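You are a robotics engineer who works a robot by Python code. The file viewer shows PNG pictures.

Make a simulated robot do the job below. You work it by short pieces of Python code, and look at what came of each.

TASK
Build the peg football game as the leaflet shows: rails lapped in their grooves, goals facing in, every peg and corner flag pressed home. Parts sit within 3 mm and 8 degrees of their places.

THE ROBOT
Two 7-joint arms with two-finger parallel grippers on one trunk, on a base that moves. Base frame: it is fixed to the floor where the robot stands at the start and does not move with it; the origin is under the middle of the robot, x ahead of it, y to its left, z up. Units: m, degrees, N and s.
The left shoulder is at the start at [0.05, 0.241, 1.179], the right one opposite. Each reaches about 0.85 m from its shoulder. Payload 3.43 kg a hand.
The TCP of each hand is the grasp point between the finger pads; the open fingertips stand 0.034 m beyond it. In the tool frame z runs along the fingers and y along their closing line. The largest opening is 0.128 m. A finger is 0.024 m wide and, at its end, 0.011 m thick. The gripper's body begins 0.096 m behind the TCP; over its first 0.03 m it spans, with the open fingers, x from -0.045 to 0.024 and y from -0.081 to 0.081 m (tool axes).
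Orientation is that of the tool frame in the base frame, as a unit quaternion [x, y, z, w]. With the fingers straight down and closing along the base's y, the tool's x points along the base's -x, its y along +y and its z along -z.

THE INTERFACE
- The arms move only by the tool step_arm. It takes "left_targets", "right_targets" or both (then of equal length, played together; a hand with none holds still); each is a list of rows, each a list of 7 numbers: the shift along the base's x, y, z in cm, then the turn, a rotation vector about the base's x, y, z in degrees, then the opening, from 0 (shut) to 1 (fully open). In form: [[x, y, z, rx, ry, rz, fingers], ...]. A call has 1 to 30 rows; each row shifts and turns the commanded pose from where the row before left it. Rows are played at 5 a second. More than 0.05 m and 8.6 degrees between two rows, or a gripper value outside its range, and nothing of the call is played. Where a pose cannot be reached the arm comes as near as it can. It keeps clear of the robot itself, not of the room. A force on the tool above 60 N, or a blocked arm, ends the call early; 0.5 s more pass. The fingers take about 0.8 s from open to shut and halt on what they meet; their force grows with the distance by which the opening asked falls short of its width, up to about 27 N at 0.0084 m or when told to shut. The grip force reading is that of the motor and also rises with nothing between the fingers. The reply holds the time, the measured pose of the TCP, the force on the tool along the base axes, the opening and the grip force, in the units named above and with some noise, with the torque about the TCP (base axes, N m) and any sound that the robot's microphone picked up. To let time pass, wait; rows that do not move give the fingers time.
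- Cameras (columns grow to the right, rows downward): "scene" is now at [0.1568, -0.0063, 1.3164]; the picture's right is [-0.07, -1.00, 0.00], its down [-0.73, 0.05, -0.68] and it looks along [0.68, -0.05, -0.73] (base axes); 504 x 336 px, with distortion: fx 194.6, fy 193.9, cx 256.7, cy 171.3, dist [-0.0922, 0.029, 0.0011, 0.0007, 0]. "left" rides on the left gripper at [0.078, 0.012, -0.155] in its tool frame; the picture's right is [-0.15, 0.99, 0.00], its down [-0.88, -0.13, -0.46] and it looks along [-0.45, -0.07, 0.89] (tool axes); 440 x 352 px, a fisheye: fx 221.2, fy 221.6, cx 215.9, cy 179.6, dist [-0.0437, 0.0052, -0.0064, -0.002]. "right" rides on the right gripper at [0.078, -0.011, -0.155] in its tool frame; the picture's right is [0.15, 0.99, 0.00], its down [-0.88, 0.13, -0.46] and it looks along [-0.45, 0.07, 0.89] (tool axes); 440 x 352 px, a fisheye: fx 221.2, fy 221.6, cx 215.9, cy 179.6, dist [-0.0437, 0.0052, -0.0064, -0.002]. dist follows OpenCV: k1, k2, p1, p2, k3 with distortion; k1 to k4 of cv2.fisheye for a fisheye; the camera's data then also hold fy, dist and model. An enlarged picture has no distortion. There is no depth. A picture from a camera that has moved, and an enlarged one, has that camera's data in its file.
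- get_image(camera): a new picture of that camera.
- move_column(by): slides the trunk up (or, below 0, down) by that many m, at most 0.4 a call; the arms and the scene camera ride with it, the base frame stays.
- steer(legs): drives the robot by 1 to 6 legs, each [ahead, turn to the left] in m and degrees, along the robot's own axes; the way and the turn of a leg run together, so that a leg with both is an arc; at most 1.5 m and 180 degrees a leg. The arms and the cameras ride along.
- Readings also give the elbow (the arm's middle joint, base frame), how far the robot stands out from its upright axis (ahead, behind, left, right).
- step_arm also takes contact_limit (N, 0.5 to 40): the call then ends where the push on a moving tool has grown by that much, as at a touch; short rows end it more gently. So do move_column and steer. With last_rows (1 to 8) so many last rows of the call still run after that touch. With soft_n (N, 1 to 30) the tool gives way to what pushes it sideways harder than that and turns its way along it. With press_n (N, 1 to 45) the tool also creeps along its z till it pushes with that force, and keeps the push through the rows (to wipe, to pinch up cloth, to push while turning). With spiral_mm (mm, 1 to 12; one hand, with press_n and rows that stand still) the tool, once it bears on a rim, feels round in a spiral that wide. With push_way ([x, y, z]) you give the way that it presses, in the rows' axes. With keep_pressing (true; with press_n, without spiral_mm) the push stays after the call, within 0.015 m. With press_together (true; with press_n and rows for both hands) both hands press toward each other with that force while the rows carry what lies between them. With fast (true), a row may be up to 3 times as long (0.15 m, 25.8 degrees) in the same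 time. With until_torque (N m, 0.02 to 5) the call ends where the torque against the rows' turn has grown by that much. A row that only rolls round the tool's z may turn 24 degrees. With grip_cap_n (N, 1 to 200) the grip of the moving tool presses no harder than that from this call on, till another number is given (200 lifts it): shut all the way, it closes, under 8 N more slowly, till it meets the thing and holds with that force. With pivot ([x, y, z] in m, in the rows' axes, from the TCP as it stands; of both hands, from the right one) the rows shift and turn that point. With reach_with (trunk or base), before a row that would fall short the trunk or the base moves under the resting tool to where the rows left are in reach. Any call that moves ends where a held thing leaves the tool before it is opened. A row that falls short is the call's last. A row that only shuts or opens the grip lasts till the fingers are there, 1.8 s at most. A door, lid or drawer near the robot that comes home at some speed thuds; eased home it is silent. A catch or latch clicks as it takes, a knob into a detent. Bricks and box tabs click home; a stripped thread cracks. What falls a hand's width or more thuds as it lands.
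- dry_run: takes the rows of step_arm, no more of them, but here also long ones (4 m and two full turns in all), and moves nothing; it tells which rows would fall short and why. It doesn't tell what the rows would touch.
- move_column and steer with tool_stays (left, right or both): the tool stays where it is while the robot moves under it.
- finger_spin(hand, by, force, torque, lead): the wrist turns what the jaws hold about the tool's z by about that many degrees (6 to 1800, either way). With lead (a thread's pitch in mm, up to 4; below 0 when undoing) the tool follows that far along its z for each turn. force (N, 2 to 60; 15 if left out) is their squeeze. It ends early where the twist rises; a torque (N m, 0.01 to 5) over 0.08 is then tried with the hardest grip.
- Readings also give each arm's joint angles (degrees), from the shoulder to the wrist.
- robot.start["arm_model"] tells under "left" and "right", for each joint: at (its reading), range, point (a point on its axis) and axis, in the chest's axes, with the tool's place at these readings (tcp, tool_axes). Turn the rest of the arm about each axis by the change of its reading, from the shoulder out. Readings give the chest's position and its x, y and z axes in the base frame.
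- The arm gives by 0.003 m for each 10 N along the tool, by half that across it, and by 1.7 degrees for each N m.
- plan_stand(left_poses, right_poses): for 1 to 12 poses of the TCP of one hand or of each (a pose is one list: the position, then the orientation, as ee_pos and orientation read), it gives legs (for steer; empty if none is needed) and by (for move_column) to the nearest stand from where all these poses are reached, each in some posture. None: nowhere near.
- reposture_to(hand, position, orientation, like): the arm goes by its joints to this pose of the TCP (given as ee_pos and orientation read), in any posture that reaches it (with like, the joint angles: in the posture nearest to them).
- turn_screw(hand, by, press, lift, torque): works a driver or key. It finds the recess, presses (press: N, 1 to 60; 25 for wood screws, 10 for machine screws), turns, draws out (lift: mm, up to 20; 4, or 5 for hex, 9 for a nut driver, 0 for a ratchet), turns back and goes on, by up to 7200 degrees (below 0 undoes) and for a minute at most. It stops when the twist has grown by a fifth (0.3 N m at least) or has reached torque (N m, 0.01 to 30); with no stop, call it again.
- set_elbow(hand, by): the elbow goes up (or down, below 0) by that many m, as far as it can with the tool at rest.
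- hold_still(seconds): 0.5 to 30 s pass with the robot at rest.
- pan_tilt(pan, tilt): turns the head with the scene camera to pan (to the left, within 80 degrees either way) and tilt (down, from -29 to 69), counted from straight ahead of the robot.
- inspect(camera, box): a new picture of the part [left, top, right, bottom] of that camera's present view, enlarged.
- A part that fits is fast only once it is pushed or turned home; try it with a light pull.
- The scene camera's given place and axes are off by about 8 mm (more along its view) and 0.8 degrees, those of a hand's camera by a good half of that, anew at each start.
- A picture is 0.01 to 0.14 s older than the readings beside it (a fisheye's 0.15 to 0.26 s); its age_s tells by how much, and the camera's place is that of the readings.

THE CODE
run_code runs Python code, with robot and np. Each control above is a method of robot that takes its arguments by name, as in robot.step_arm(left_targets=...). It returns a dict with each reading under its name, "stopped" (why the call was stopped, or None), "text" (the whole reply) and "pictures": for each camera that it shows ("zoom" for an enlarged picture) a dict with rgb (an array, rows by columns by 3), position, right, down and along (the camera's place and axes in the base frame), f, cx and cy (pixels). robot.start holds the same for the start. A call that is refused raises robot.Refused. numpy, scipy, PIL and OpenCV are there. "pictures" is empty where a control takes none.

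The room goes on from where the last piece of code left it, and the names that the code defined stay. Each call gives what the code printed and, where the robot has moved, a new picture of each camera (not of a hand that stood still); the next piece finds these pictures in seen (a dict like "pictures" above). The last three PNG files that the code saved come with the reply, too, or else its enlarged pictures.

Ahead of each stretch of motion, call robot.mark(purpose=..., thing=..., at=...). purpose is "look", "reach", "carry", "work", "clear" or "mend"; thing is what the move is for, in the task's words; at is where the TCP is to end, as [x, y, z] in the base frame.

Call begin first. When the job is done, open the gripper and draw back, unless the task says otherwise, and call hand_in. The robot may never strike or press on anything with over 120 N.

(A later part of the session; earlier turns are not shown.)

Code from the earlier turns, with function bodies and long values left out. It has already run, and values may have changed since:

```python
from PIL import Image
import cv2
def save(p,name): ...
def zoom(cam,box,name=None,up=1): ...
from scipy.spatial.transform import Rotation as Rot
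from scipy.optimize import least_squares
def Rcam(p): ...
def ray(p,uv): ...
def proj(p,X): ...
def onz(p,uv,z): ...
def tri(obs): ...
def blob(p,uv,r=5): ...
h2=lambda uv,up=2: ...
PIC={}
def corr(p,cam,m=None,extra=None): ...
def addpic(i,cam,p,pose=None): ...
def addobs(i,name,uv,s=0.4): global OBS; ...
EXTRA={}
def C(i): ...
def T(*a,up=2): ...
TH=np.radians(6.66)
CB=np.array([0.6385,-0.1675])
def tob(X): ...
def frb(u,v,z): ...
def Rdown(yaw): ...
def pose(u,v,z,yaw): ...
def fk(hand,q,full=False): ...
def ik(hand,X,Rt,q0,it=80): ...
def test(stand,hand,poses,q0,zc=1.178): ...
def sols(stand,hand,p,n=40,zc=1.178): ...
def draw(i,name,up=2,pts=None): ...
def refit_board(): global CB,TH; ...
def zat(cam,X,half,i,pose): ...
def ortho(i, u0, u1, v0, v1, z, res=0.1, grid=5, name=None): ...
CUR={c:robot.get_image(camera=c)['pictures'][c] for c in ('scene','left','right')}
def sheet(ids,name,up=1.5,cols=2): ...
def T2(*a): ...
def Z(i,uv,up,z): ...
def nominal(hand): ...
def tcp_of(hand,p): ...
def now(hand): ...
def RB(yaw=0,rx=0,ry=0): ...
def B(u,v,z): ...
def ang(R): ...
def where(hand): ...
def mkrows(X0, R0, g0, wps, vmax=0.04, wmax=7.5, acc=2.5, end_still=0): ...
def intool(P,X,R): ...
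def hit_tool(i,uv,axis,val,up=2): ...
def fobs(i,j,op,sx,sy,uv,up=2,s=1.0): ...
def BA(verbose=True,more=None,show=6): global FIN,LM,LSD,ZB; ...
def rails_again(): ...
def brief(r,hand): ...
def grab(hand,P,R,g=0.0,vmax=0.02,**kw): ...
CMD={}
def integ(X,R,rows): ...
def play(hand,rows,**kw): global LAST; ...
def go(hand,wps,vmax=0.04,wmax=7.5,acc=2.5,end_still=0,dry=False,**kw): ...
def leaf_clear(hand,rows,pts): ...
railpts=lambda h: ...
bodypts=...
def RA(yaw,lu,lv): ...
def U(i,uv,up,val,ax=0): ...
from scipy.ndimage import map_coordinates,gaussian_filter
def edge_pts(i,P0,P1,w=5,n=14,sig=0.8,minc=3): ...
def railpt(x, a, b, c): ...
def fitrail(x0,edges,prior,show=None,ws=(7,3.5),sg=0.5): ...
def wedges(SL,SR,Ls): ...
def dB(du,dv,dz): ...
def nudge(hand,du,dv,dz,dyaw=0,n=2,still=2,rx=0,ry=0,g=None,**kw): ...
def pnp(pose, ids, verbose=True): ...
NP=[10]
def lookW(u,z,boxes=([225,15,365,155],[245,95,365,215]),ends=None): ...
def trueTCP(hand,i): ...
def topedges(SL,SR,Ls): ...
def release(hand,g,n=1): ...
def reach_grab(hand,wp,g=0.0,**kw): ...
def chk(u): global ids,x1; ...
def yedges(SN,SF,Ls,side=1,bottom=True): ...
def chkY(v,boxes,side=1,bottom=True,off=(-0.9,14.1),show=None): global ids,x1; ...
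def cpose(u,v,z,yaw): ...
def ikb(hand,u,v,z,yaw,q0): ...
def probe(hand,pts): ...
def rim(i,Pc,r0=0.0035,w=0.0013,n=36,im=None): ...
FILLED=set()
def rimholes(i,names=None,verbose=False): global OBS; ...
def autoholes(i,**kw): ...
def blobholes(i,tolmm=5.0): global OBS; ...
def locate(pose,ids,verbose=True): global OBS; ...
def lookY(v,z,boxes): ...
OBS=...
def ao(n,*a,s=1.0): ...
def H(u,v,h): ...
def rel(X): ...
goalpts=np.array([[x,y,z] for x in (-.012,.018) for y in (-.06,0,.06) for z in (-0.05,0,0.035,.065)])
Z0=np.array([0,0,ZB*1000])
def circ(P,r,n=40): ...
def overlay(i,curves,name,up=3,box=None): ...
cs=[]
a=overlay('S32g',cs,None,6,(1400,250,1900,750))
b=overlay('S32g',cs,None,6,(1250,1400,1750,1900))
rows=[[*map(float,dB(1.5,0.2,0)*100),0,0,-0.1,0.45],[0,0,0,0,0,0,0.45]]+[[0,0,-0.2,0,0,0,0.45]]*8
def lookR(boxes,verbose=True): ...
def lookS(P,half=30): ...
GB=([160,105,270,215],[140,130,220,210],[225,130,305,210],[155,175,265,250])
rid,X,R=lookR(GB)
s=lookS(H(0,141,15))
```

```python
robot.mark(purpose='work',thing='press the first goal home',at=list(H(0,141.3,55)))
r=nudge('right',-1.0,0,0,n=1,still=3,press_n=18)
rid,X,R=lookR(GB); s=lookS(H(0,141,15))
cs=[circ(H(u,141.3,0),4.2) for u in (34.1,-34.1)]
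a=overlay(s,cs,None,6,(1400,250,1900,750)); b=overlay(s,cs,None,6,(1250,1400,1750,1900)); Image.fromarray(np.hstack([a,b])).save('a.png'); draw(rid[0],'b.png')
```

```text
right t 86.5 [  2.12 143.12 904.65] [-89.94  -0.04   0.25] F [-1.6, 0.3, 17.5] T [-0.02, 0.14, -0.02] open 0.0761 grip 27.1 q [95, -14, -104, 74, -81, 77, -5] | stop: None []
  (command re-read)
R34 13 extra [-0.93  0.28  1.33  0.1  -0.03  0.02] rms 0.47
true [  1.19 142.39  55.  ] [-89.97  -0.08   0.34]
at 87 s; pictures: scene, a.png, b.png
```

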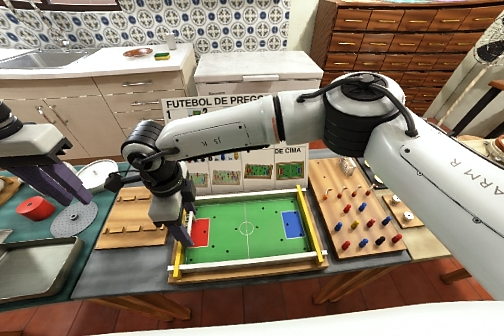

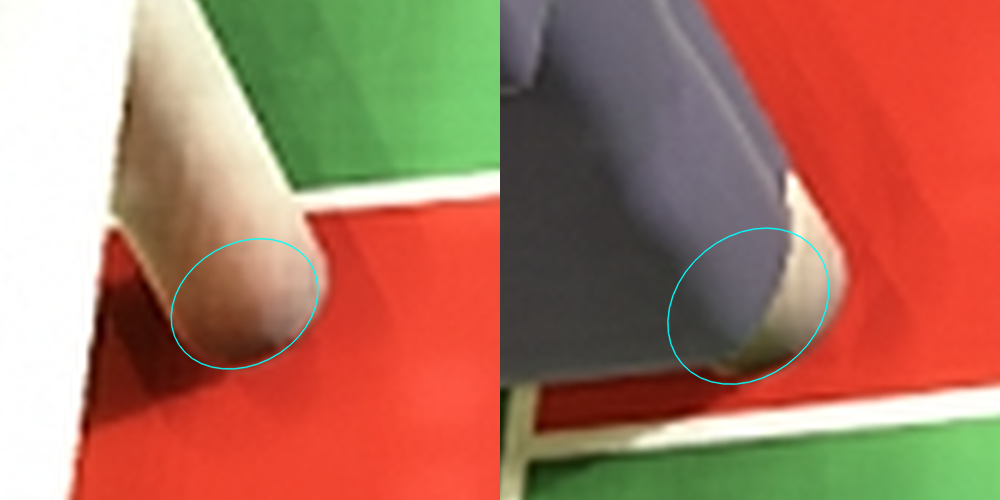

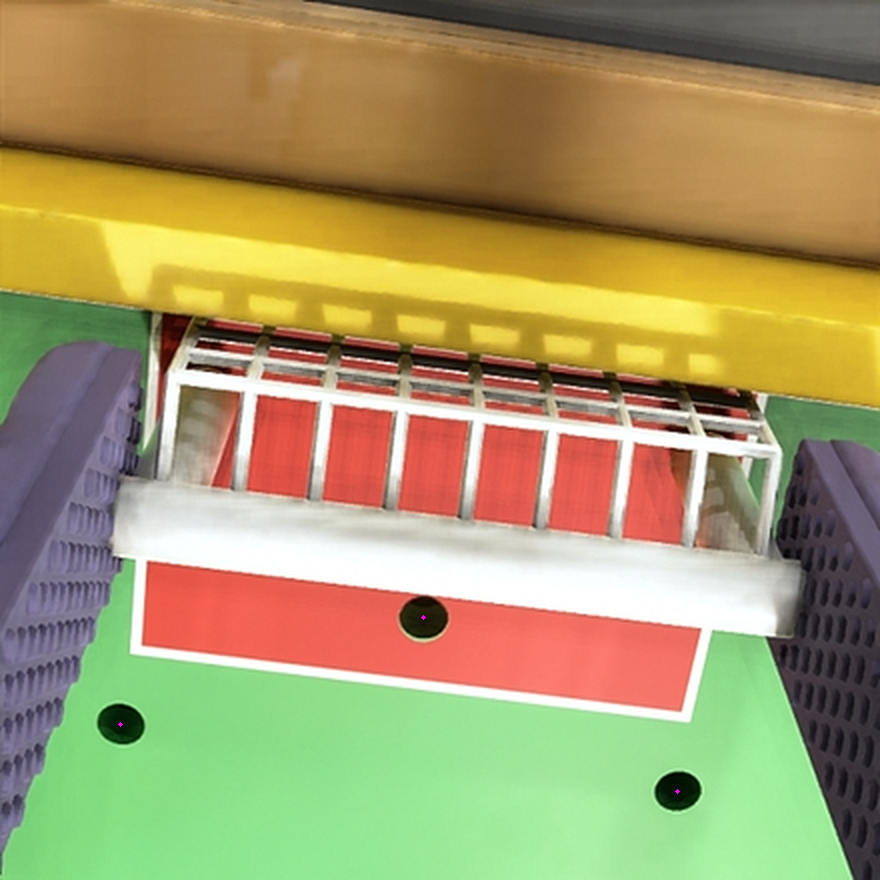

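```python
FILLED|={'gLf','gLn'}
robot.mark(purpose='clear',thing='first goal',at=list(H(0,141,110)))
r=play('right',release('right',0.72))
X,R=now('right'); CMD['right']=(X+dB(-0.5,-0.3,-0.5),R)
robot.mark(purpose='reach',thing='second goal',at=list(H(195.4,-369.6,50)))
wp=[(H(0.5,141.5,115),RB(-90),0.72,0.025,0.025),(H(70,-270,125),RB(-90),0.74,0.06,0.045),(H(195.4,-369.6,118),RB(-90),0.74,0.025),(H(195.4,-369.6,50),RB(-90),0.74,0,0.022)]
rows=go('right',wp,dry=True); print(leaf_clear('right',rows,bodypts),leaf_clear('right',rows,goalpts))
r=go('right',wp,end_still=1)
addpic('R35','right',zoom('right',[145,95,295,245],'a.png',2),'R35'); NP[0]=35
```

```text
right t 87.9 [  1.15 141.86 903.92] [-89.99  -0.2    0.32] F [0.2, 0.5, 0.6] T [-0.02, 0.0, -0.03] open 0.0923 grip 0.0 q [95, -14, -104, 74, -81, 77, -5] | stop: None []
  meas-cmd [-0.97 -1.26 -0.73] [-0.05 -0.16  0.07]
20 rows every row is in reach
61.47845052083837 44.1213787878975
right t 92.2 [ 195.49 -370.01  890.89] [-89.65   0.01  -0.5 ] F [0.8, 1.2, 0.7] T [0.03, -0.01, 0.01] open 0.0952 grip 0.1 q [90, 40, -104, 57, -83, 79, -75] | stop: None []
  (command re-read)
at 92 s; pictures: scene, right, a.png
```

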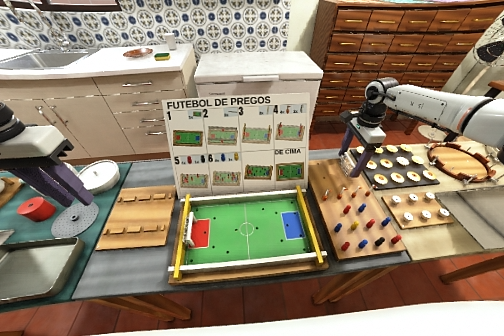

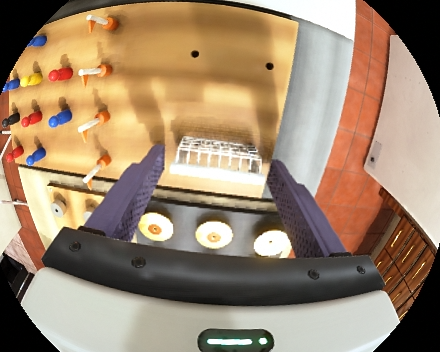

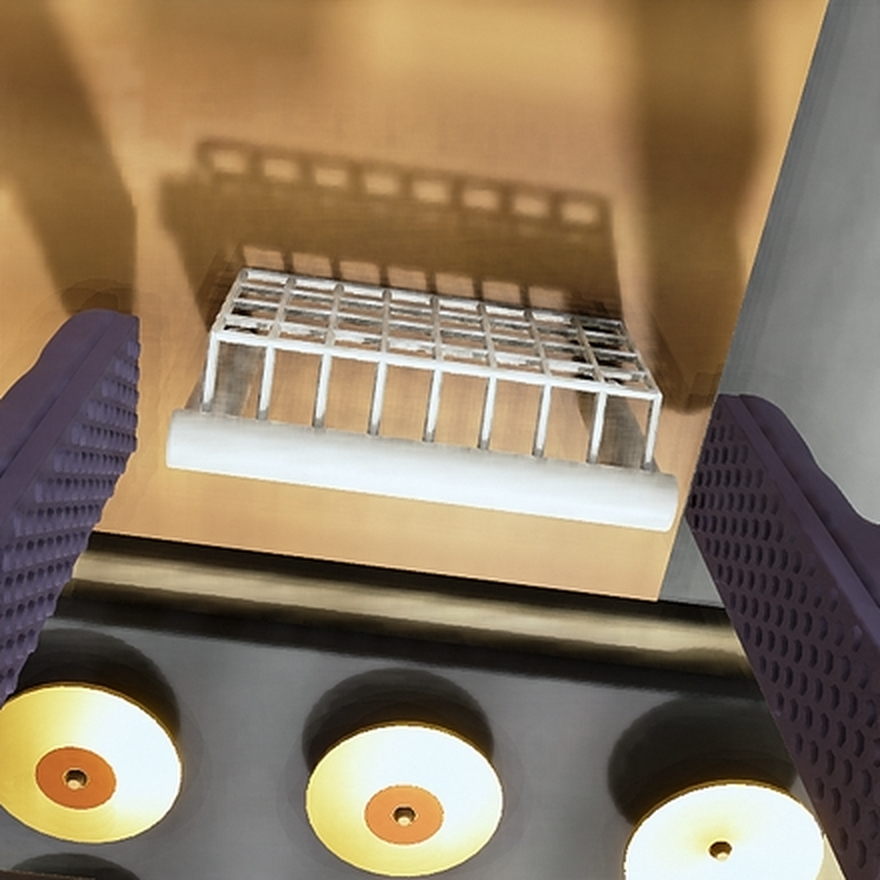

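```python
print([hit_tool('R35',uv,2,5.5) for uv in ((169,438),(671,502))],[hit_tool('R35',uv,2,11) for uv in ((214,333),(659,395))])
r=play('right',[[0,0,0,0,0,0,0.45]])
assert 0.07<r['right_opening']<0.08
X,R=now('right'); CMD['right']=(X,R); g0=rel(X)
wp=[(H(g0[0],g0[1],g0[2]+16),RB(-90),0.45,0.004,0.01),(H(g0[0],g0[1],120),RB(-90),0.45,0.02,0.025),(H(110,-310,125),RB(-150),0.45,0.04),(H(40,-225,125),RB(-210),0.45,0.04),(H(0,-141.3,112),RB(-270),0.45,0.015),(H(0,-141.3,62),RB(-270),0.45,0,0.018)]
rows=go('right',wp,dry=True,wmax=8.2); print(leaf_clear('right',rows,bodypts),leaf_clear('right',rows,goalpts)); print(np.array(rows).round(1)[:,[0,1,2,5]].T)
print(probe('right',[(196,-370,960,-90),(50,-250,960,-180),(0,-141,960,-270.5),(0,-141,890,-270.5)]))
```

```text
[array([  2.92, -39.48,   5.5 ]), array([ 2.88, 37.93,  5.5 ])] [array([ 18.42, -34.51,  11.  ]), array([17.97, 33.46, 11.  ])]
right t 93.2 [ 195.58 -369.87  890.82] [-89.63   0.03  -0.52] F [-0.4, 0.1, -1.2] T [-0.04, -0.01, 0.02] open 0.076 grip 26.6 q [90, 40, -104, 57, -83, 79, -75] | stop: None []
  meas-cmd [ 0.09  0.15 -0.07] [ 0.02  0.02 -0.02]
30 rows every row is in reach
59.53252442205828 72.38238905594142
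[[ 0.   0.   0.   0.  -0.4 -1.3 -1.3 -1.3 -1.3 -1.2 -1.2 -1.2 -1.2 -1.1 -1.1 -1.1 -1.1 -1.  -0.9 -0.9 -0.8 -0.7 -0.7 -0.7 -0.7 -0.7 -0.4  0.   0.   0. ]
 [-0.  -0.  -0.   0.   0.2  0.7  0.7  0.7  0.7  0.7  0.8  0.8  0.9  1.   1.   1.1  1.1  1.1  1.1  1.1  1.1  1.1  1.1  1.1  1.1  1.1  0.6  0.   0.   0. ]
 [ 0.2  0.6  1.5  2.5  2.5  0.6  0.1  0.1  0.1  0.1  0.1  0.   0.   0.   0.   0.  -0.  -0.  -0.1 -0.1 -0.1 -0.2 -0.2 -0.2 -0.2 -0.3 -1.7 -1.8 -1.1 -0.4]
 [-0.  -0.1 -0.2  0.  -2.7 -8.2 -8.2 -8.2 -8.2 -8.2 -8.2 -8.2 -8.2 -8.2 -8.2 -8.2 -8.2 -8.2 -8.2 -8.2 -8.2 -8.2 -8.2 -8.2 -8.2 -8.2 -4.8  0.   0.   0. ]]
every row is in reach
at 93 s; pictures: scene, right
```

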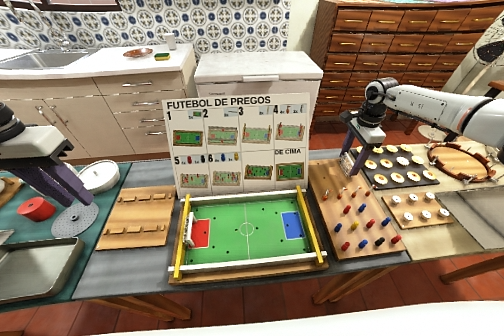

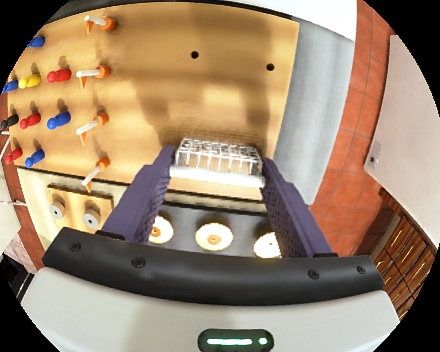

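```python
wp[-2]=(H(0,-138,112),RB(-270),0.45,0.015); wp[-1]=(H(0,-138,62),RB(-270),0.45,0,0.018)
robot.mark(purpose='carry',thing='second goal, to the blue end',at=list(H(0,-138,47)))
r=go('right',wp,wmax=8.2,end_still=2)
rid,X,R=lookR(GB); s=lookS(H(0,-141,15)); draw(s,'a.png',3,[H(34.1,-141.3,0),H(-34.1,-141.3,0)]); draw(rid[0],'b.png')
```

```text
right t 100.0 [   0.52 -137.36  911.06] [89.52 -0.35 -0.08] F [0.8, 0.0, -0.9] T [0.0, 0.0, 0.01] open 0.076 grip 27.1 q [102, 36, -111, 116, -87, 73, 166] | stop: None []
  meas-cmd [0.52 0.64 0.6 ] [-0.48 -0.35 -0.08]
R36 9 extra [ 1.57  1.6   1.77 -0.04  0.08  0.02] rms 0.48
true [  -1.62 -135.31   61.81] [89.54 -0.43 -0.06]
at 100 s; pictures: scene, right, a.png, b.png
```

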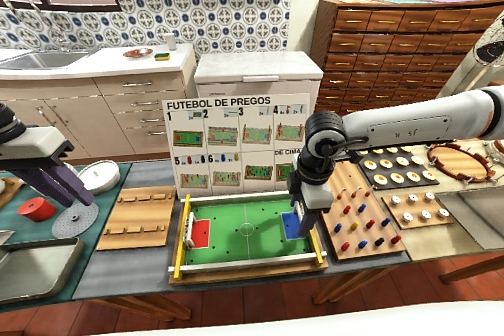

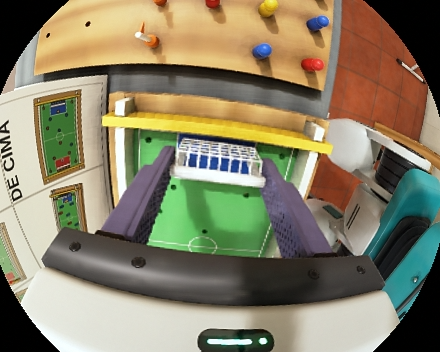

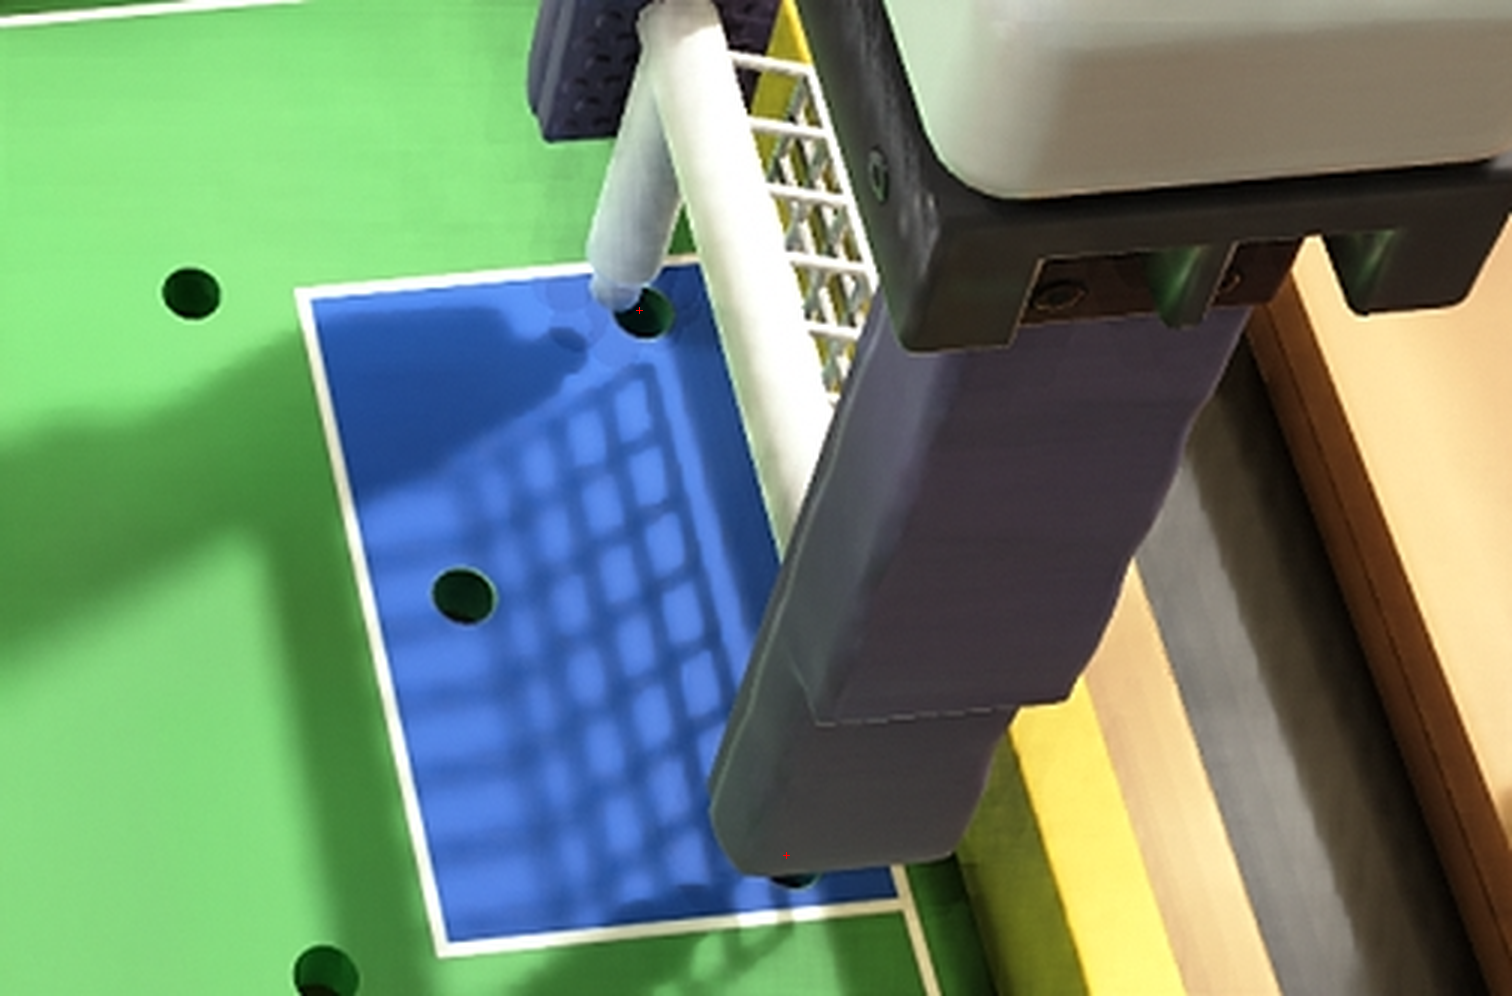

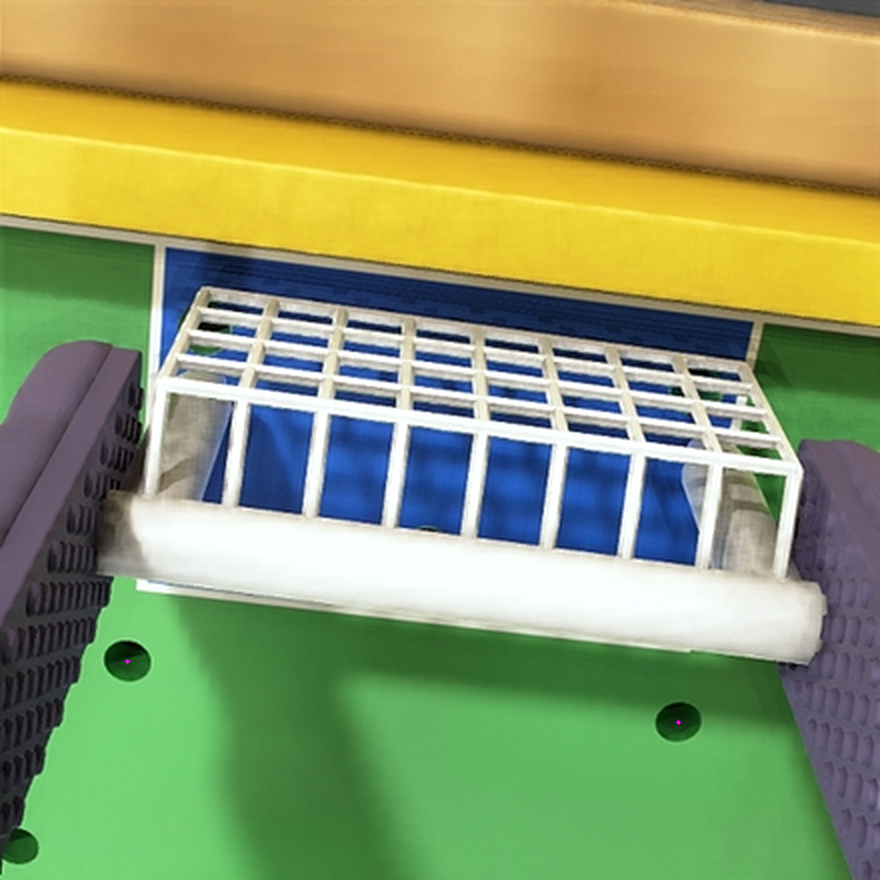

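```python
def bywidth(i,a,b,w=68):
    z=30
    for _ in range(5):
        A,Bq=hit_tool(i,a,2,z),hit_tool(i,b,2,z); z=(z+155.5)*w/np.linalg.norm(A-Bq)-155.5
    return A,Bq
print('G1',bywidth('R32',(176,375),(777,449)),bywidth('R31',(212,288),(729,356)))
print('G2',bywidth(rid[0],(160,384),(798,466)),bywidth(rid[0],(204,289),(749,366)))
k='S%d'%NP[0]; print(EXTRA[k],[o[1] for o in OBS if o[0]==k]); locate(k,[k,s]); print([o[1] for o in OBS if o[0]==s])
print(U(s,(613,292),3,34.1-1.62-0.4)-Z0,U(s,(622,258),3,34.1-1.62-0.4)-Z0)
```

```text
G1 (array([ 14.15, -34.3 ,  19.35]), array([14.83, 33.69, 19.35])) (array([ 14.11, -34.58,  52.93]), array([14.43, 33.41, 52.93]))
G2 (array([ 16.98, -34.56,   8.47]), array([17.24, 33.44,  8.47])) (array([ 17.37, -34.36,  41.61]), array([17.01, 33.64, 41.61]))
[ 0.8022 -0.8338 -0.4013  0.0536  0.0955 -0.0305] ['cNL', 'kL', 'r1', 'r2', 'r3', 'r4', 'b1', 'b2', 'b4', 'kR', 'cNR']
S36 12 extra [ 0.78 -0.26 -0.19  0.11  0.07 -0.08] rms 0.7
['b3', 'kR']
[  32.08   -136.12      8.7631] [  32.08   -136.08     16.3431]
at 100 s; pictures: none, as the robot has not moved
```

```python
r=nudge('right',1.8,-4.7,-7,0.45,n=2,still=2,ry=-0.3)
rid,X,R=lookR(GB); s=lookS(H(0,-141,15)); k='S%d'%NP[0]; locate(k,[k,s])
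cs=[circ(H(34.1,-141.3,0),3.4)]
for z,rr in ((43.7,4.2),(49.5,3),(51.2,2.2)): cs.append(circ(X+R.apply(np.array([1.75,-34.1,z])/1000),rr))
c=(proj(C(s),H(34.1,-141.3,4))[0]*6).astype(int); bx=(c[0]-250,c[1]-250,c[0]+250,c[1]+250)
Image.fromarray(np.hstack([overlay(s,cs,None,6,bx),overlay(s,[],None,6,bx)])).save('a.png')
```

```text
right t 100.9 [   0.84 -140.29  905.28] [90.01  0.16 -0.14] F [0.0, 0.4, -0.4] T [0.0, -0.02, -0.01] open 0.076 grip 26.3 q [101, 37, -112, 116, -89, 73, 166] | stop: None []
  meas-cmd [-0.96  2.41  1.82] [-0.44 -0.14 -0.14]
R37 10 extra [ 0.68  0.33  1.68  0.01  0.08 -0.06] rms 0.44
true [  -0.22 -139.41   55.45] [90.09  0.12 -0.16]
S37 14 extra [ 0.77 -0.39 -0.17  0.1   0.07 -0.07] rms 0.8
at 101 s; pictures: scene, right, a.png
```

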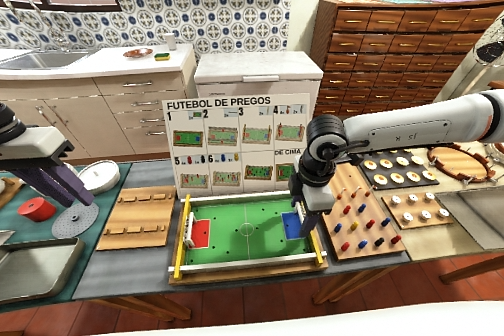

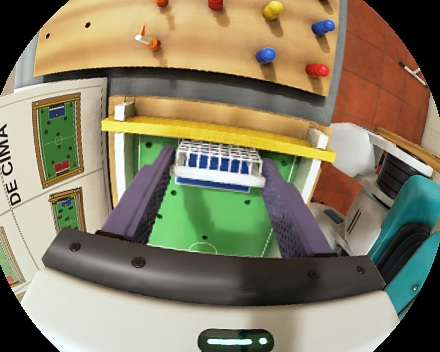

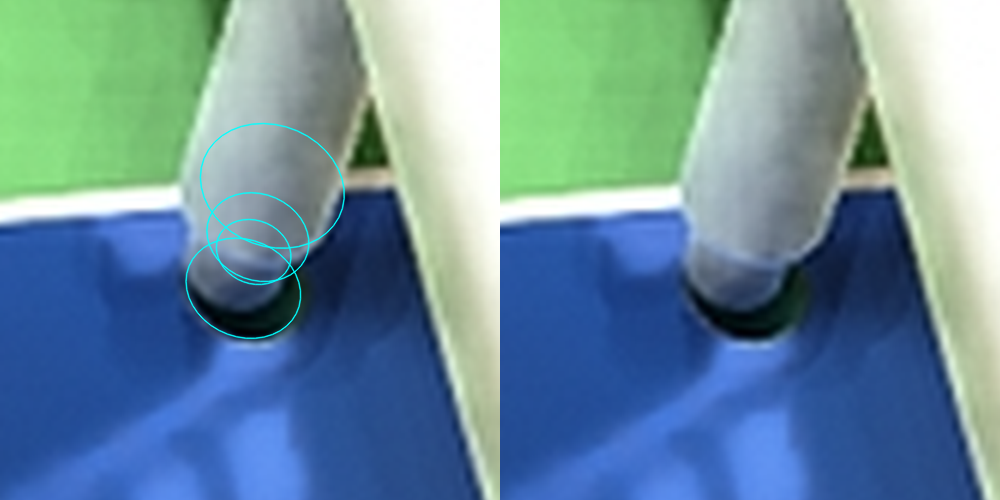

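```python
rows=[[*map(float,dB(0.2,-1.0,0)*100),0,0,-0.05,0.45],[0,0,0,0,0,0,0.45]]+[[0,0,-0.2,0,0,0,0.45]]*8
r=play('right',rows,contact_limit=12)
rid,X,R=lookR(GB); s=lookS(H(0,-141,15)); k='S%d'%NP[0]; locate(k,[k,s])
cs=[circ(H(34.1,-141.3,0),4.2)]
c=(proj(C(s),H(34.1,-141.3,4))[0]*6).astype(int); bx=(c[0]-250,c[1]-250,c[0]+250,c[1]+250)
Image.fromarray(np.hstack([overlay(s,cs,None,6,bx),overlay(s,[],None,6,bx)])).save('a.png')
```

```text
right t 103.5 [   1.59 -141.47  895.01] [90.15  0.14 -0.26] F [-0.3, -0.1, 1.2] T [-0.05, 0.05, 0.03] open 0.076 grip 26.8 q [100, 37, -112, 116, -90, 72, 166] | stop: stopped in row 10 (right hand): the force on the tool changed by as much as was asked; the commanded pose now lies on the row's line, as far along as the tool got ["stopped in row 10 (right hand): the force on the tool changed by as much as was asked; the commanded pose now lies on the row's line, as far along as the tool got"]
  (command re-read)
R38 10 extra [ 0.94  0.8   1.39 -0.09  0.11  0.16] rms 0.46
true [   0.09 -140.09   45.8 ] [90.06 -0.04 -0.2 ]
S38 11 extra [ 0.84 -0.34 -0.21  0.11  0.07 -0.05] rms 0.78
at 104 s; pictures: scene, right, a.png
```

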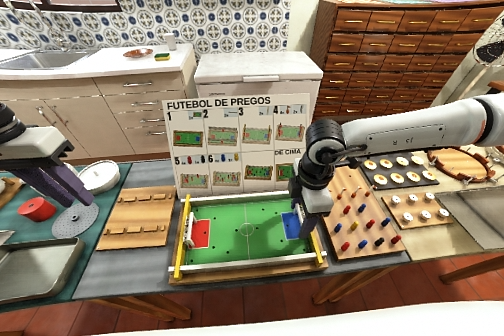

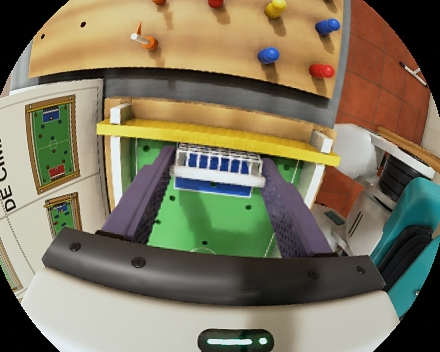

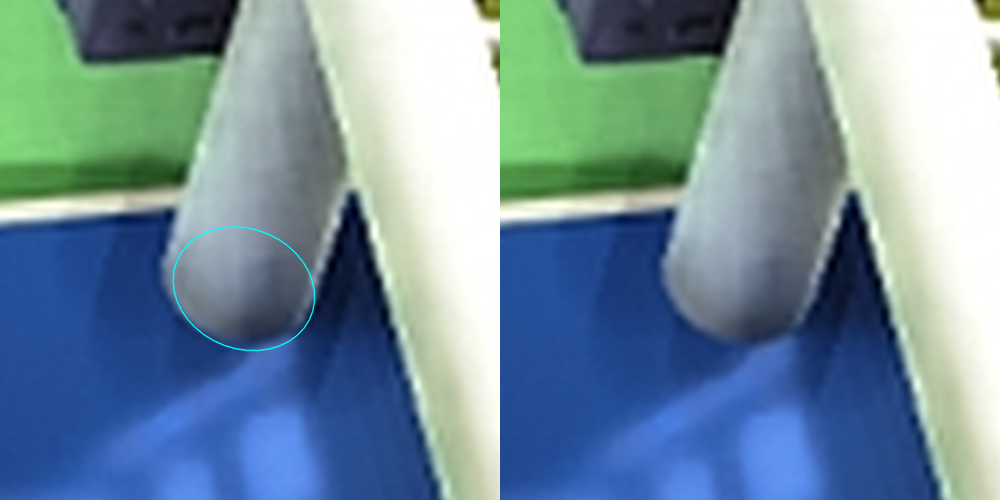

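```python
robot.mark(purpose='work',thing='press the second goal home',at=list(H(0,-140,45)))
r=nudge('right',0,0,0,n=1,still=3,press_n=18)
rid,X,R=lookR(GB); s=lookS(H(0,-141,15)); k='S%d'%NP[0]; locate(k,[k,s])
c=(proj(C(s),H(34.1,-141.3,4))[0]*6).astype(int); bx=(c[0]-250,c[1]-250,c[0]+250,c[1]+250)
Image.fromarray(np.hstack([overlay(s,cs,None,6,bx),overlay(s,[],None,6,bx)])).save('a.png')
print('G2',bywidth(rid[0],(160,384),(798,466))); draw(rid[0],'b.png')
```

```text
right t 104.5 [   1.55 -142.21  894.66] [90.09  0.06 -0.17] F [-0.5, -1.5, 18.6] T [-0.11, 0.28, -0.01] open 0.076 grip 27.3 q [100, 37, -112, 115, -90, 72, 165] | stop: None []
  (command re-read)
R39 10 extra [ 0.84  1.58  1.41 -0.04  0.09  0.08] rms 0.41
true [   0.12 -140.24   45.72] [90.06 -0.07 -0.14]
S39 13 extra [ 0.49 -0.22 -0.09  0.12  0.11 -0.05] rms 0.87
G2 (array([ 16.98, -34.56,   8.47]), array([17.24, 33.44,  8.47]))
at 105 s; pictures: scene, a.png, b.png
```

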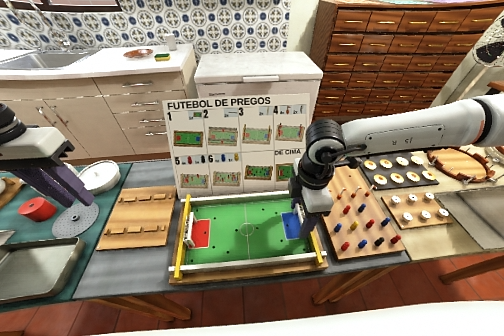

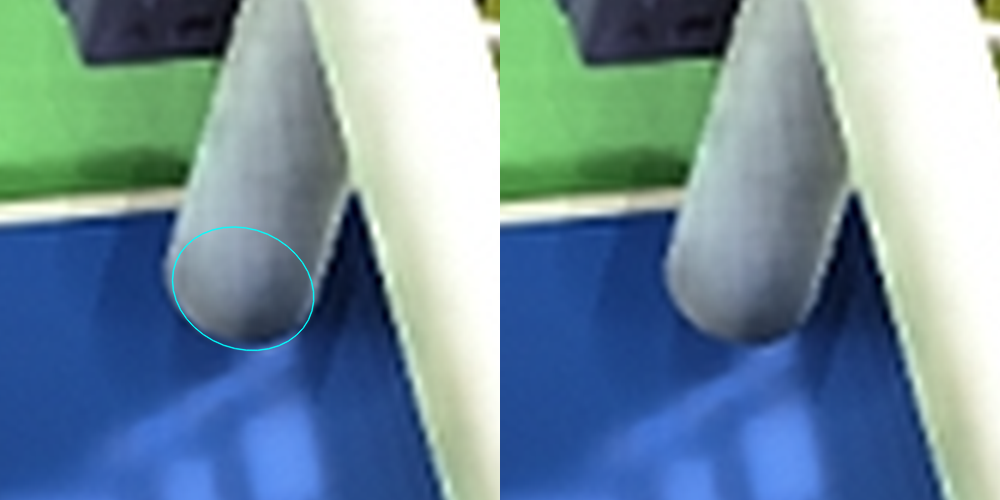

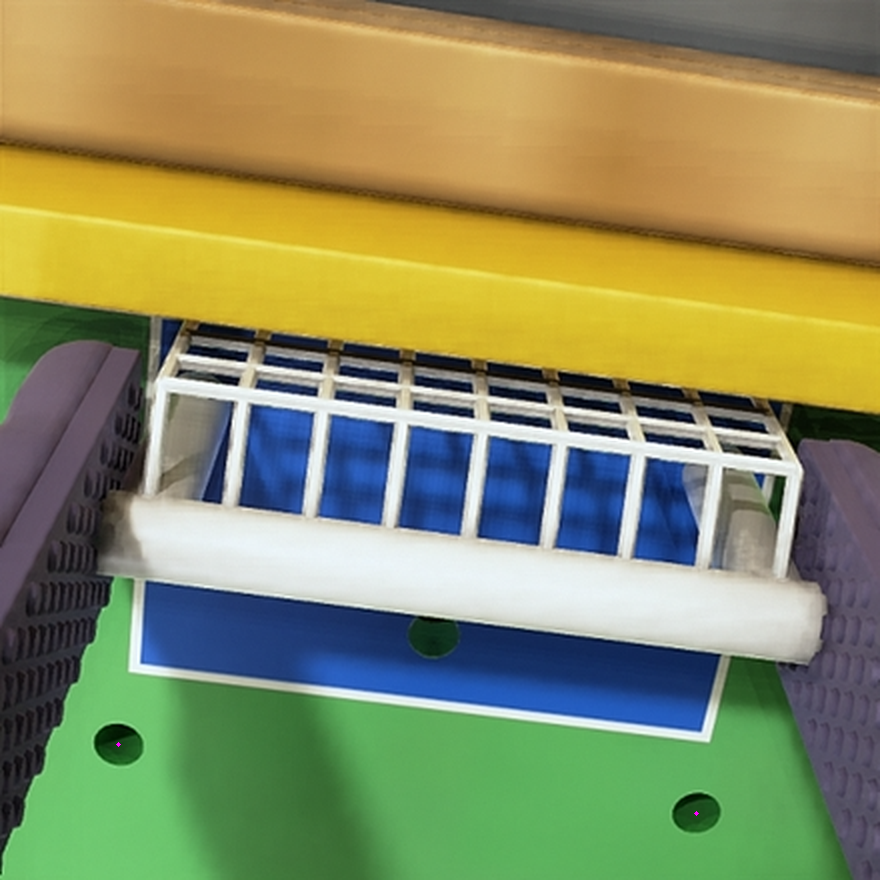

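```python
FILLED|={'gRf','gRn'}
robot.mark(purpose='clear',thing='second goal',at=list(H(0,-140,110)))
r=play('right',release('right',0.72))
X,R=now('right'); CMD['right']=(X+dB(-0.5,0.7,-6.5),RB(90))
robot.mark(purpose='reach',thing='first corner flag',at=list(H(76.1,-245.5,57)))
wp=[(H(0,-140.5,112),RB(-270),0.72,0.02,0.025),(H(38,-195,120),RB(-180),0.5,0.03),(H(76.1,-245.5,112),RB(-90),0.17,0.01),(H(76.1,-245.5,85),RB(-90),0.17,0,0.02)]
rows=go('right',wp,dry=True,wmax=8.2); print(leaf_clear('right',rows,bodypts),np.array(rows)[:,5].sum())
r=go('right',wp,wmax=8.2,end_still=1)
addpic('R40','right',zoom('right',[175,105,255,185],'a.png',2),'R40'); NP[0]=40
s=lookS(H(76,-245,20),28); draw(s,'b.png')
```

```text
right t 106.1 [   1.57 -142.25  894.75] [90.09  0.03 -0.18] F [0.6, 0.5, 0.4] T [-0.02, 0.0, 0.01] open 0.0918 grip 0.1 q [100, 37, -112, 116, -90, 72, 166] | stop: None []
  meas-cmd [ 0.02 -0.04  0.09] [ 0.   -0.03 -0.01]
28 rows every row is in reach
76.46328368169287 180.0
right t 112.0 [  75.13 -249.18  931.84] [-90.14  -0.22   0.38] F [-0.3, 0.2, -1.4] T [0.02, -0.01, -0.02] open 0.0217 grip 0.1 q [97, 49, -102, 101, -87, 82, -40] | stop: None []
  (command re-read)
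at 112 s; pictures: scene, right, a.png, b.png
```

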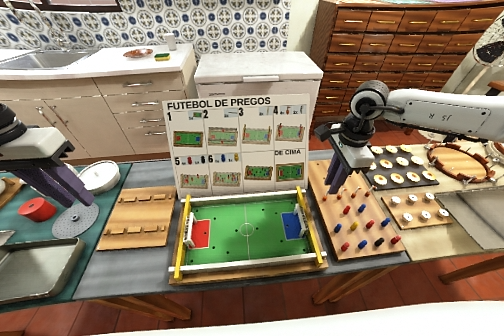

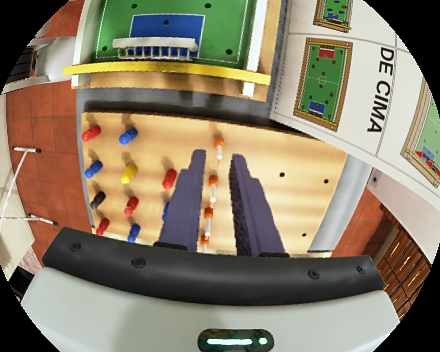

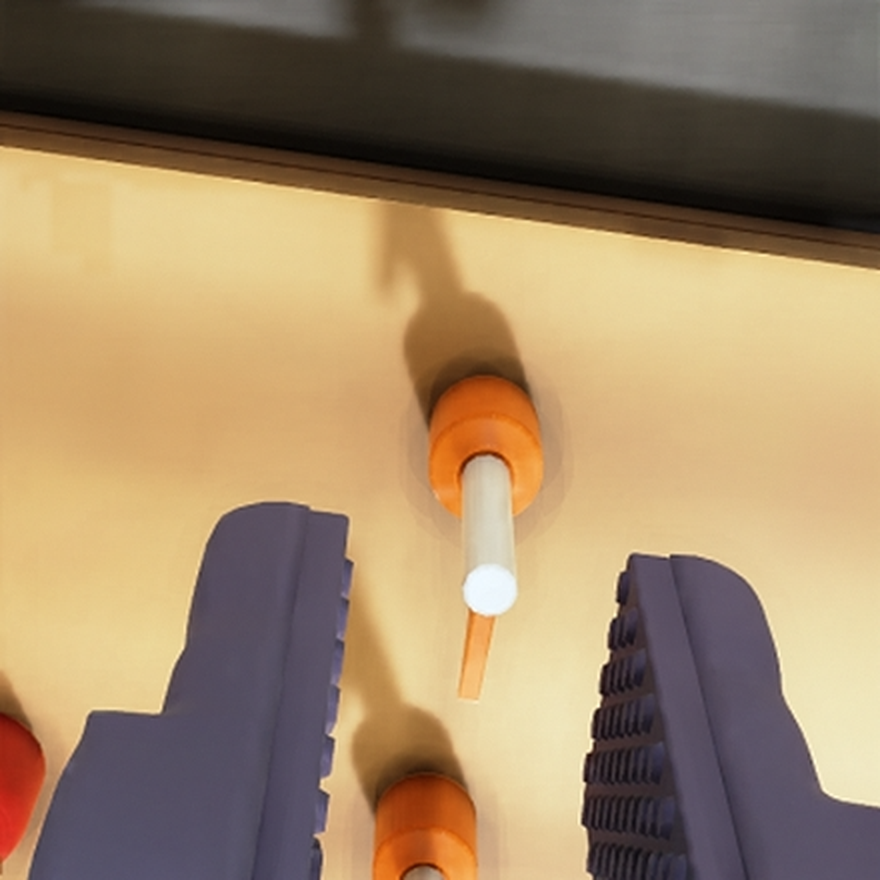

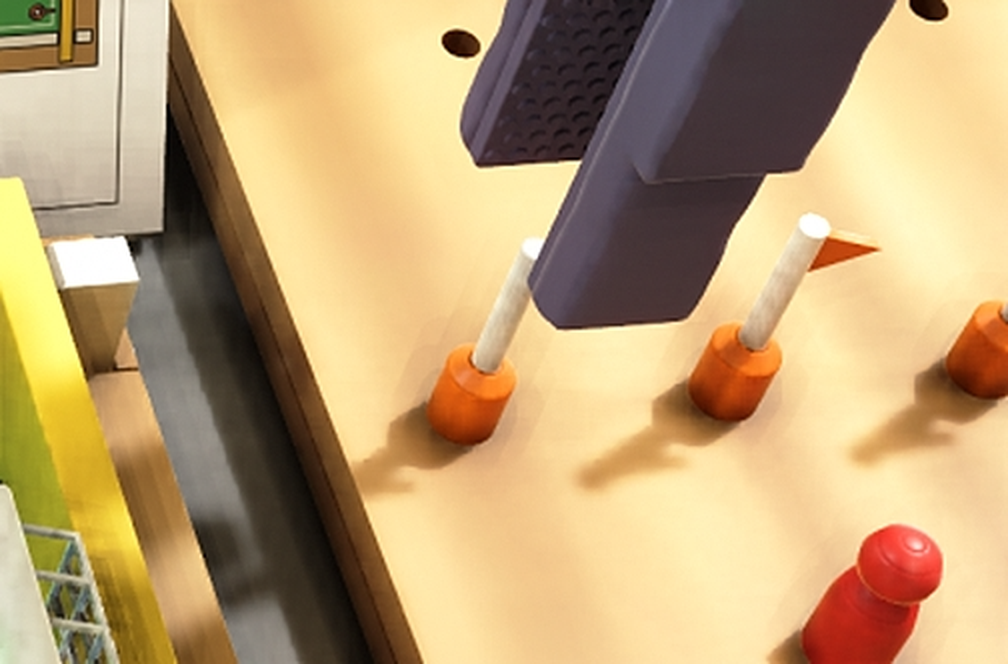

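```python
from scipy.spatial import ConvexHull
from matplotlib.path import Path as MPath
```

```text
Traceback (most recent call last):
  File "code80", line 3, in <module>
    from matplotlib.path import Path as MPath
ModuleNotFoundError: No module named 'matplotlib'
at 112 s; pictures: none, as the robot has not moved
```

```python
from scipy.spatial import ConvexHull
def objpts(x,L):
    # x: u,v,h of the shoulder, lean of the top toward +u, +v (deg); L rows: local x,y,z (mm)
    R=Rot.from_rotvec(np.radians([-x[4],x[3],0])); p=R.apply(L)+x[:3]
    return np.c_[CB[0]+(p[:,0]*np.cos(TH)-p[:,1]*np.sin(TH))/1000,CB[1]+(p[:,0]*np.sin(TH)+p[:,1]*np.cos(TH))/1000,ZB+p[:,2]/1000]
def local(prof,n=72,step=0.7):
    prof=np.array(prof,float); out=[]
    for A,Bq in zip(prof[:-1],prof[1:]):
        for t in np.linspace(0,1,max(2,int(np.linalg.norm(Bq-A)/step))): out.append(A+t*(Bq-A))
    out=np.array(out); a=np.linspace(0,2*np.pi,n,endpoint=False)
    return np.c_[(out[:,0,None]*np.cos(a)).ravel(),(out[:,0,None]*np.sin(a)).ravel(),np.repeat(out[:,1],n)]
def fingermask(i,X,R,op,grow=1.0):
    q=C(i); h,w=PIC[i][1]['rgb'].shape[:2]; m=np.zeros((h,w),np.uint8); g=grow
    bx=[((-13.5-g,12+g),(s*(op/2-g),s*(op/2+15+g)),(8,34+g)) for s in (-1,1)]+[((-15-g,14+g),(s*(op/2-g),s*(op/2+21+g)),(-96,9+g)) for s in (-1,1)]+[((-46,26),(-82,82),(-130,-95))]
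    for b in bx:
        P=X+R.apply(np.array([[x,y,z] for x in b[0] for y in b[1] for z in b[2]])/1000)
        if (((P-q['position'])@q['along'])<0.005).any(): continue
        cv2.fillConvexPoly(m,cv2.convexHull(np.clip(proj(q,P),-5000,5000).astype(np.int32)),1)
    return m
def silhouette(i,x,L,sp=4):
    q=C(i); uv=proj(q,objpts(x,L)); hv=uv[ConvexHull(uv).vertices]; hv=np.vstack([hv,hv[:1]]); s=np.r_[0,np.cumsum(np.linalg.norm(np.diff(hv,axis=0),axis=1))]
    t=np.arange(0,s[-1],sp); f=lambda t:np.c_[np.interp(t%s[-1],s,hv[:,0]),np.interp(t%s[-1],s,hv[:,1])]
    c=f(t); d=f(t+1.5)-f(t-1.5); n=np.c_[d[:,1],-d[:,0]]/np.linalg.norm(d,axis=1)[:,None]
    j=np.array([np.argmin(np.linalg.norm(uv-ci,axis=1)-3*((uv-ci)@ni)) for ci,ni in zip(c,n)]); return L[j],uv[j],n
def fitobj(x0,prior,views,parts,ws=(2.0,0.9,0.5),show=None,extra=None,quiet=False):
    # views: (pic id, mask or None); parts: (local points, keep function)
    x=np.array(x0,float); x0=x.copy(); Q={i:C(i) for i,_ in views}; IM={i:gaussian_filter(PIC[i][1]['rgb'].astype(float),(.7,.7,0)) for i,_ in views}
    for wmm in ws:
        M=[]
        for i,mask in views:
            q=Q[i]; im=IM[i]; h,w=im.shape[:2]; pm=q['f']/((H(*x[:3])-q['position'])@q['along'])/1000; W=max(wmm*pm,2.0); s=np.arange(-W,W+.01,.25)
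            for L,keep in parts:
                Ls,uv,n=silhouette(i,x,L,max(2.5,0.8*pm)); rec=[]
                for l,c,nn in zip(Ls,uv,n):
                    if not keep(l,i) or c.min()<W+2 or c[0]>w-W-3 or c[1]>h-W-3: continue
                    if mask is not None and (mask[int(c[1]),int(c[0])] or mask[int(c[1]+nn[1]*W),int(c[0]+nn[0]*W)]): continue
                    P=c+s[:,None,None]*nn+np.arange(-1,2)[None,:,None]*np.array([-nn[1],nn[0]])
                    pr=np.stack([map_coordinates(im[...,k],[P[...,1],P[...,0]],order=1).mean(1) for k in range(3)],1)
                    ch=pr/(pr.sum(1,keepdims=True)+25)*255
                    g=np.linalg.norm(np.gradient(ch,axis=0),axis=1)*4+0.25*np.linalg.norm(np.gradient(pr,axis=0),axis=1)*4; j=g.argmax()
                    if g[j]<3 or j<1 or j>len(s)-2: continue
                    m=np.clip(g-0.6*g[j],0,None)*(np.abs(s-s[j])<2); rec.append((l,c+nn*(m@s)/m.sum(),nn))
                if rec: M.append((i,pm,*map(np.array,zip(*rec))))
        def f(x,det=False):
            r=[((proj(Q[i],objpts(x,l))-e)*nn).sum(1)/pm/0.15/np.sqrt(max(len(l)/8,1)) for i,pm,l,e,nn in M]
            if det: return r
            return np.concatenate(r+[(x-x0)/prior*0.5]+([extra(x)] if extra else []))
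        sol=least_squares(f,x,loss='cauchy',f_scale=1.0 if wmm>1 else 0.6); x=sol.x
    sd=np.sqrt(np.diag(np.linalg.inv(sol.jac.T@sol.jac)))
    if not quiet: print('obj',x.round(2),'+-',sd.round(2),[(m[0],len(r),round(float(np.median(r))*0.15*np.sqrt(max(len(r)/8,1)),2),round(float(np.median(np.abs(r)))*0.15*np.sqrt(max(len(r)/8,1)),2)) for m,r in zip(M,f(x,True))])
    if show:
        ims=[]
        for i,_ in views:
            q=Q[i]; pm=q['f']/((H(*x[:3])-q['position'])@q['along'])/1000; up=14/pm; c=proj(q,objpts(x,np.array([[0,0,10.]])))[0]
            A=np.array([[up,0,300-up*c[0]],[0,up,300-up*c[1]]]); im=cv2.warpAffine(PIC[i][1]['rgb'],A,(600,600),flags=cv2.INTER_CUBIC)
            for j,_,l,e,nn in M:
                if j==i:
                    for p in proj(q,objpts(x,l))@A[:,:2].T+A[:,2]: cv2.circle(im,(int(round(p[0])),int(round(p[1]))),1,(0,255,255),-1)
            ims.append(im)
        Image.fromarray(np.hstack(ims)).save(show)
    return x
FLB=local([(6.0,0),(6.0,12.7),(3.2,15.2)]); FLP=local([(2.4,15),(2.4,49.3)],36,1.5)
FLAG=[(FLB,lambda l,i:l[2]<12.8),(FLP,lambda l,i:l[2]>24 and l[2]<39 or l[2]>49)]
for j,b in enumerate(([105,0,175,70],[185,0,255,70])): addpic('R40h%d'%j,'right',zoom('right',b),'R40')
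locate('R40',['R40h0','R40h1']); X,R=trueTCP('right','R40'); print(rel(X),ang(R))
x=fitobj([76.1,-245.5,-4.3,0,0],np.array([2,2,1,1,1]),[('R40',fingermask('R40',X,R,22)),(s,fingermask(s,X,R,22))],FLAG,show='a.png')
print('in tool',intool(H(*x[:3]),X,R))
```

```text
R40 5 extra [-0.05  1.29 -0.86  0.08  0.02 -0.02] rms 0.8
[  75.22 -249.72   84.62] [-90.11  -0.23   0.47]
obj [  76.33 -245.93   -4.4    -0.08    0.32] +- [0.1  0.15 0.22 0.16 0.2 ] [('R40', 46, np.float64(-0.07), np.float64(0.09)), ('R40', 26, np.float64(-0.07), np.float64(0.08)), ('S40z', 53, np.float64(0.08), np.float64(0.13)), ('S40z', 21, np.float64(-0.06), np.float64(0.09))]
in tool [ 3.07  1.46 89.04]
at 112 s; pictures: a.png
```

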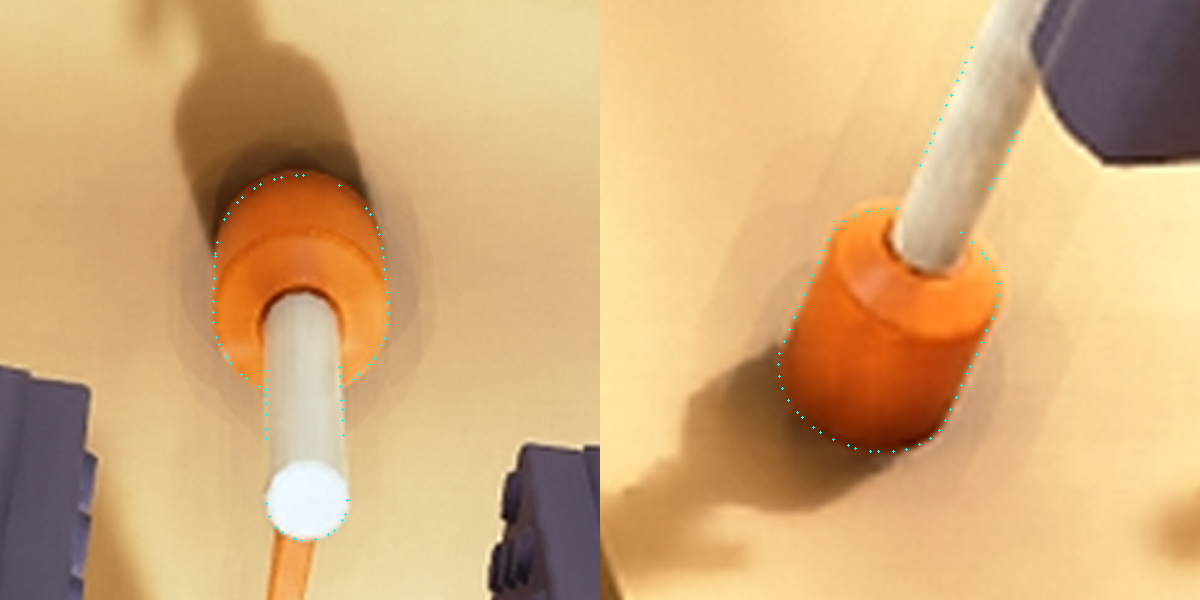

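```python
CMD['right']=(X,R)
wp=[(H(76.8,-245.9,76),RB(-90),0.17,0.004,0.012),(H(76.8,-245.9,58.6),RB(-90),0.17,0,0.012)]
r=reach_grab('right',wp,acc=1.5)
NP[0]=41; addpic('R41','right',zoom('right',[175,105,255,185],'a.png',2),'R41')
for j,b in enumerate(([105,0,175,70],[185,0,255,70])): addpic('R41h%d'%j,'right',zoom('right',b),'R41')
locate('R41',['R41h0','R41h1']); X,R=trueTCP('right','R41'); print(rel(X),ang(R))
s=lookS(H(76,-245,20),28)
x=fitobj([76.3,-245.9,-4.3,0,0],np.array([2,2,.3,1,1]),[('R41',fingermask('R41',X,R,5)),(s,fingermask(s,X,R,5))],FLAG,show='b.png')
print('in tool',intool(H(*x[:3]),X,R))
```

```text
right t 114.0 [  77.79 -242.77  903.95] [-89.9    0.2   -0.23] F [-0.7, -0.4, 0.5] T [0.0, 0.02, 0.0] open 0.0038 grip 27.0 q [95, 48, -106, 101, -89, 78, -39] | stop: None []
  (command re-read)
R41 4 extra [-0.59  1.46  1.1   0.05 -0.07 -0.04] rms 0.64
[  77.25 -244.53   55.11] [-89.89   0.11  -0.19]
obj [  77.25 -245.85   -4.26   -0.43    0.25] +- [0.34 0.23 0.49 2.33 2.04] [('R41', 5, np.float64(-0.0), np.float64(0.05)), ('S41z', 25, np.float64(0.09), np.float64(0.13))]
in tool [-1.13 -0.12 59.38]
at 114 s; pictures: scene, right, a.png, b.png
```

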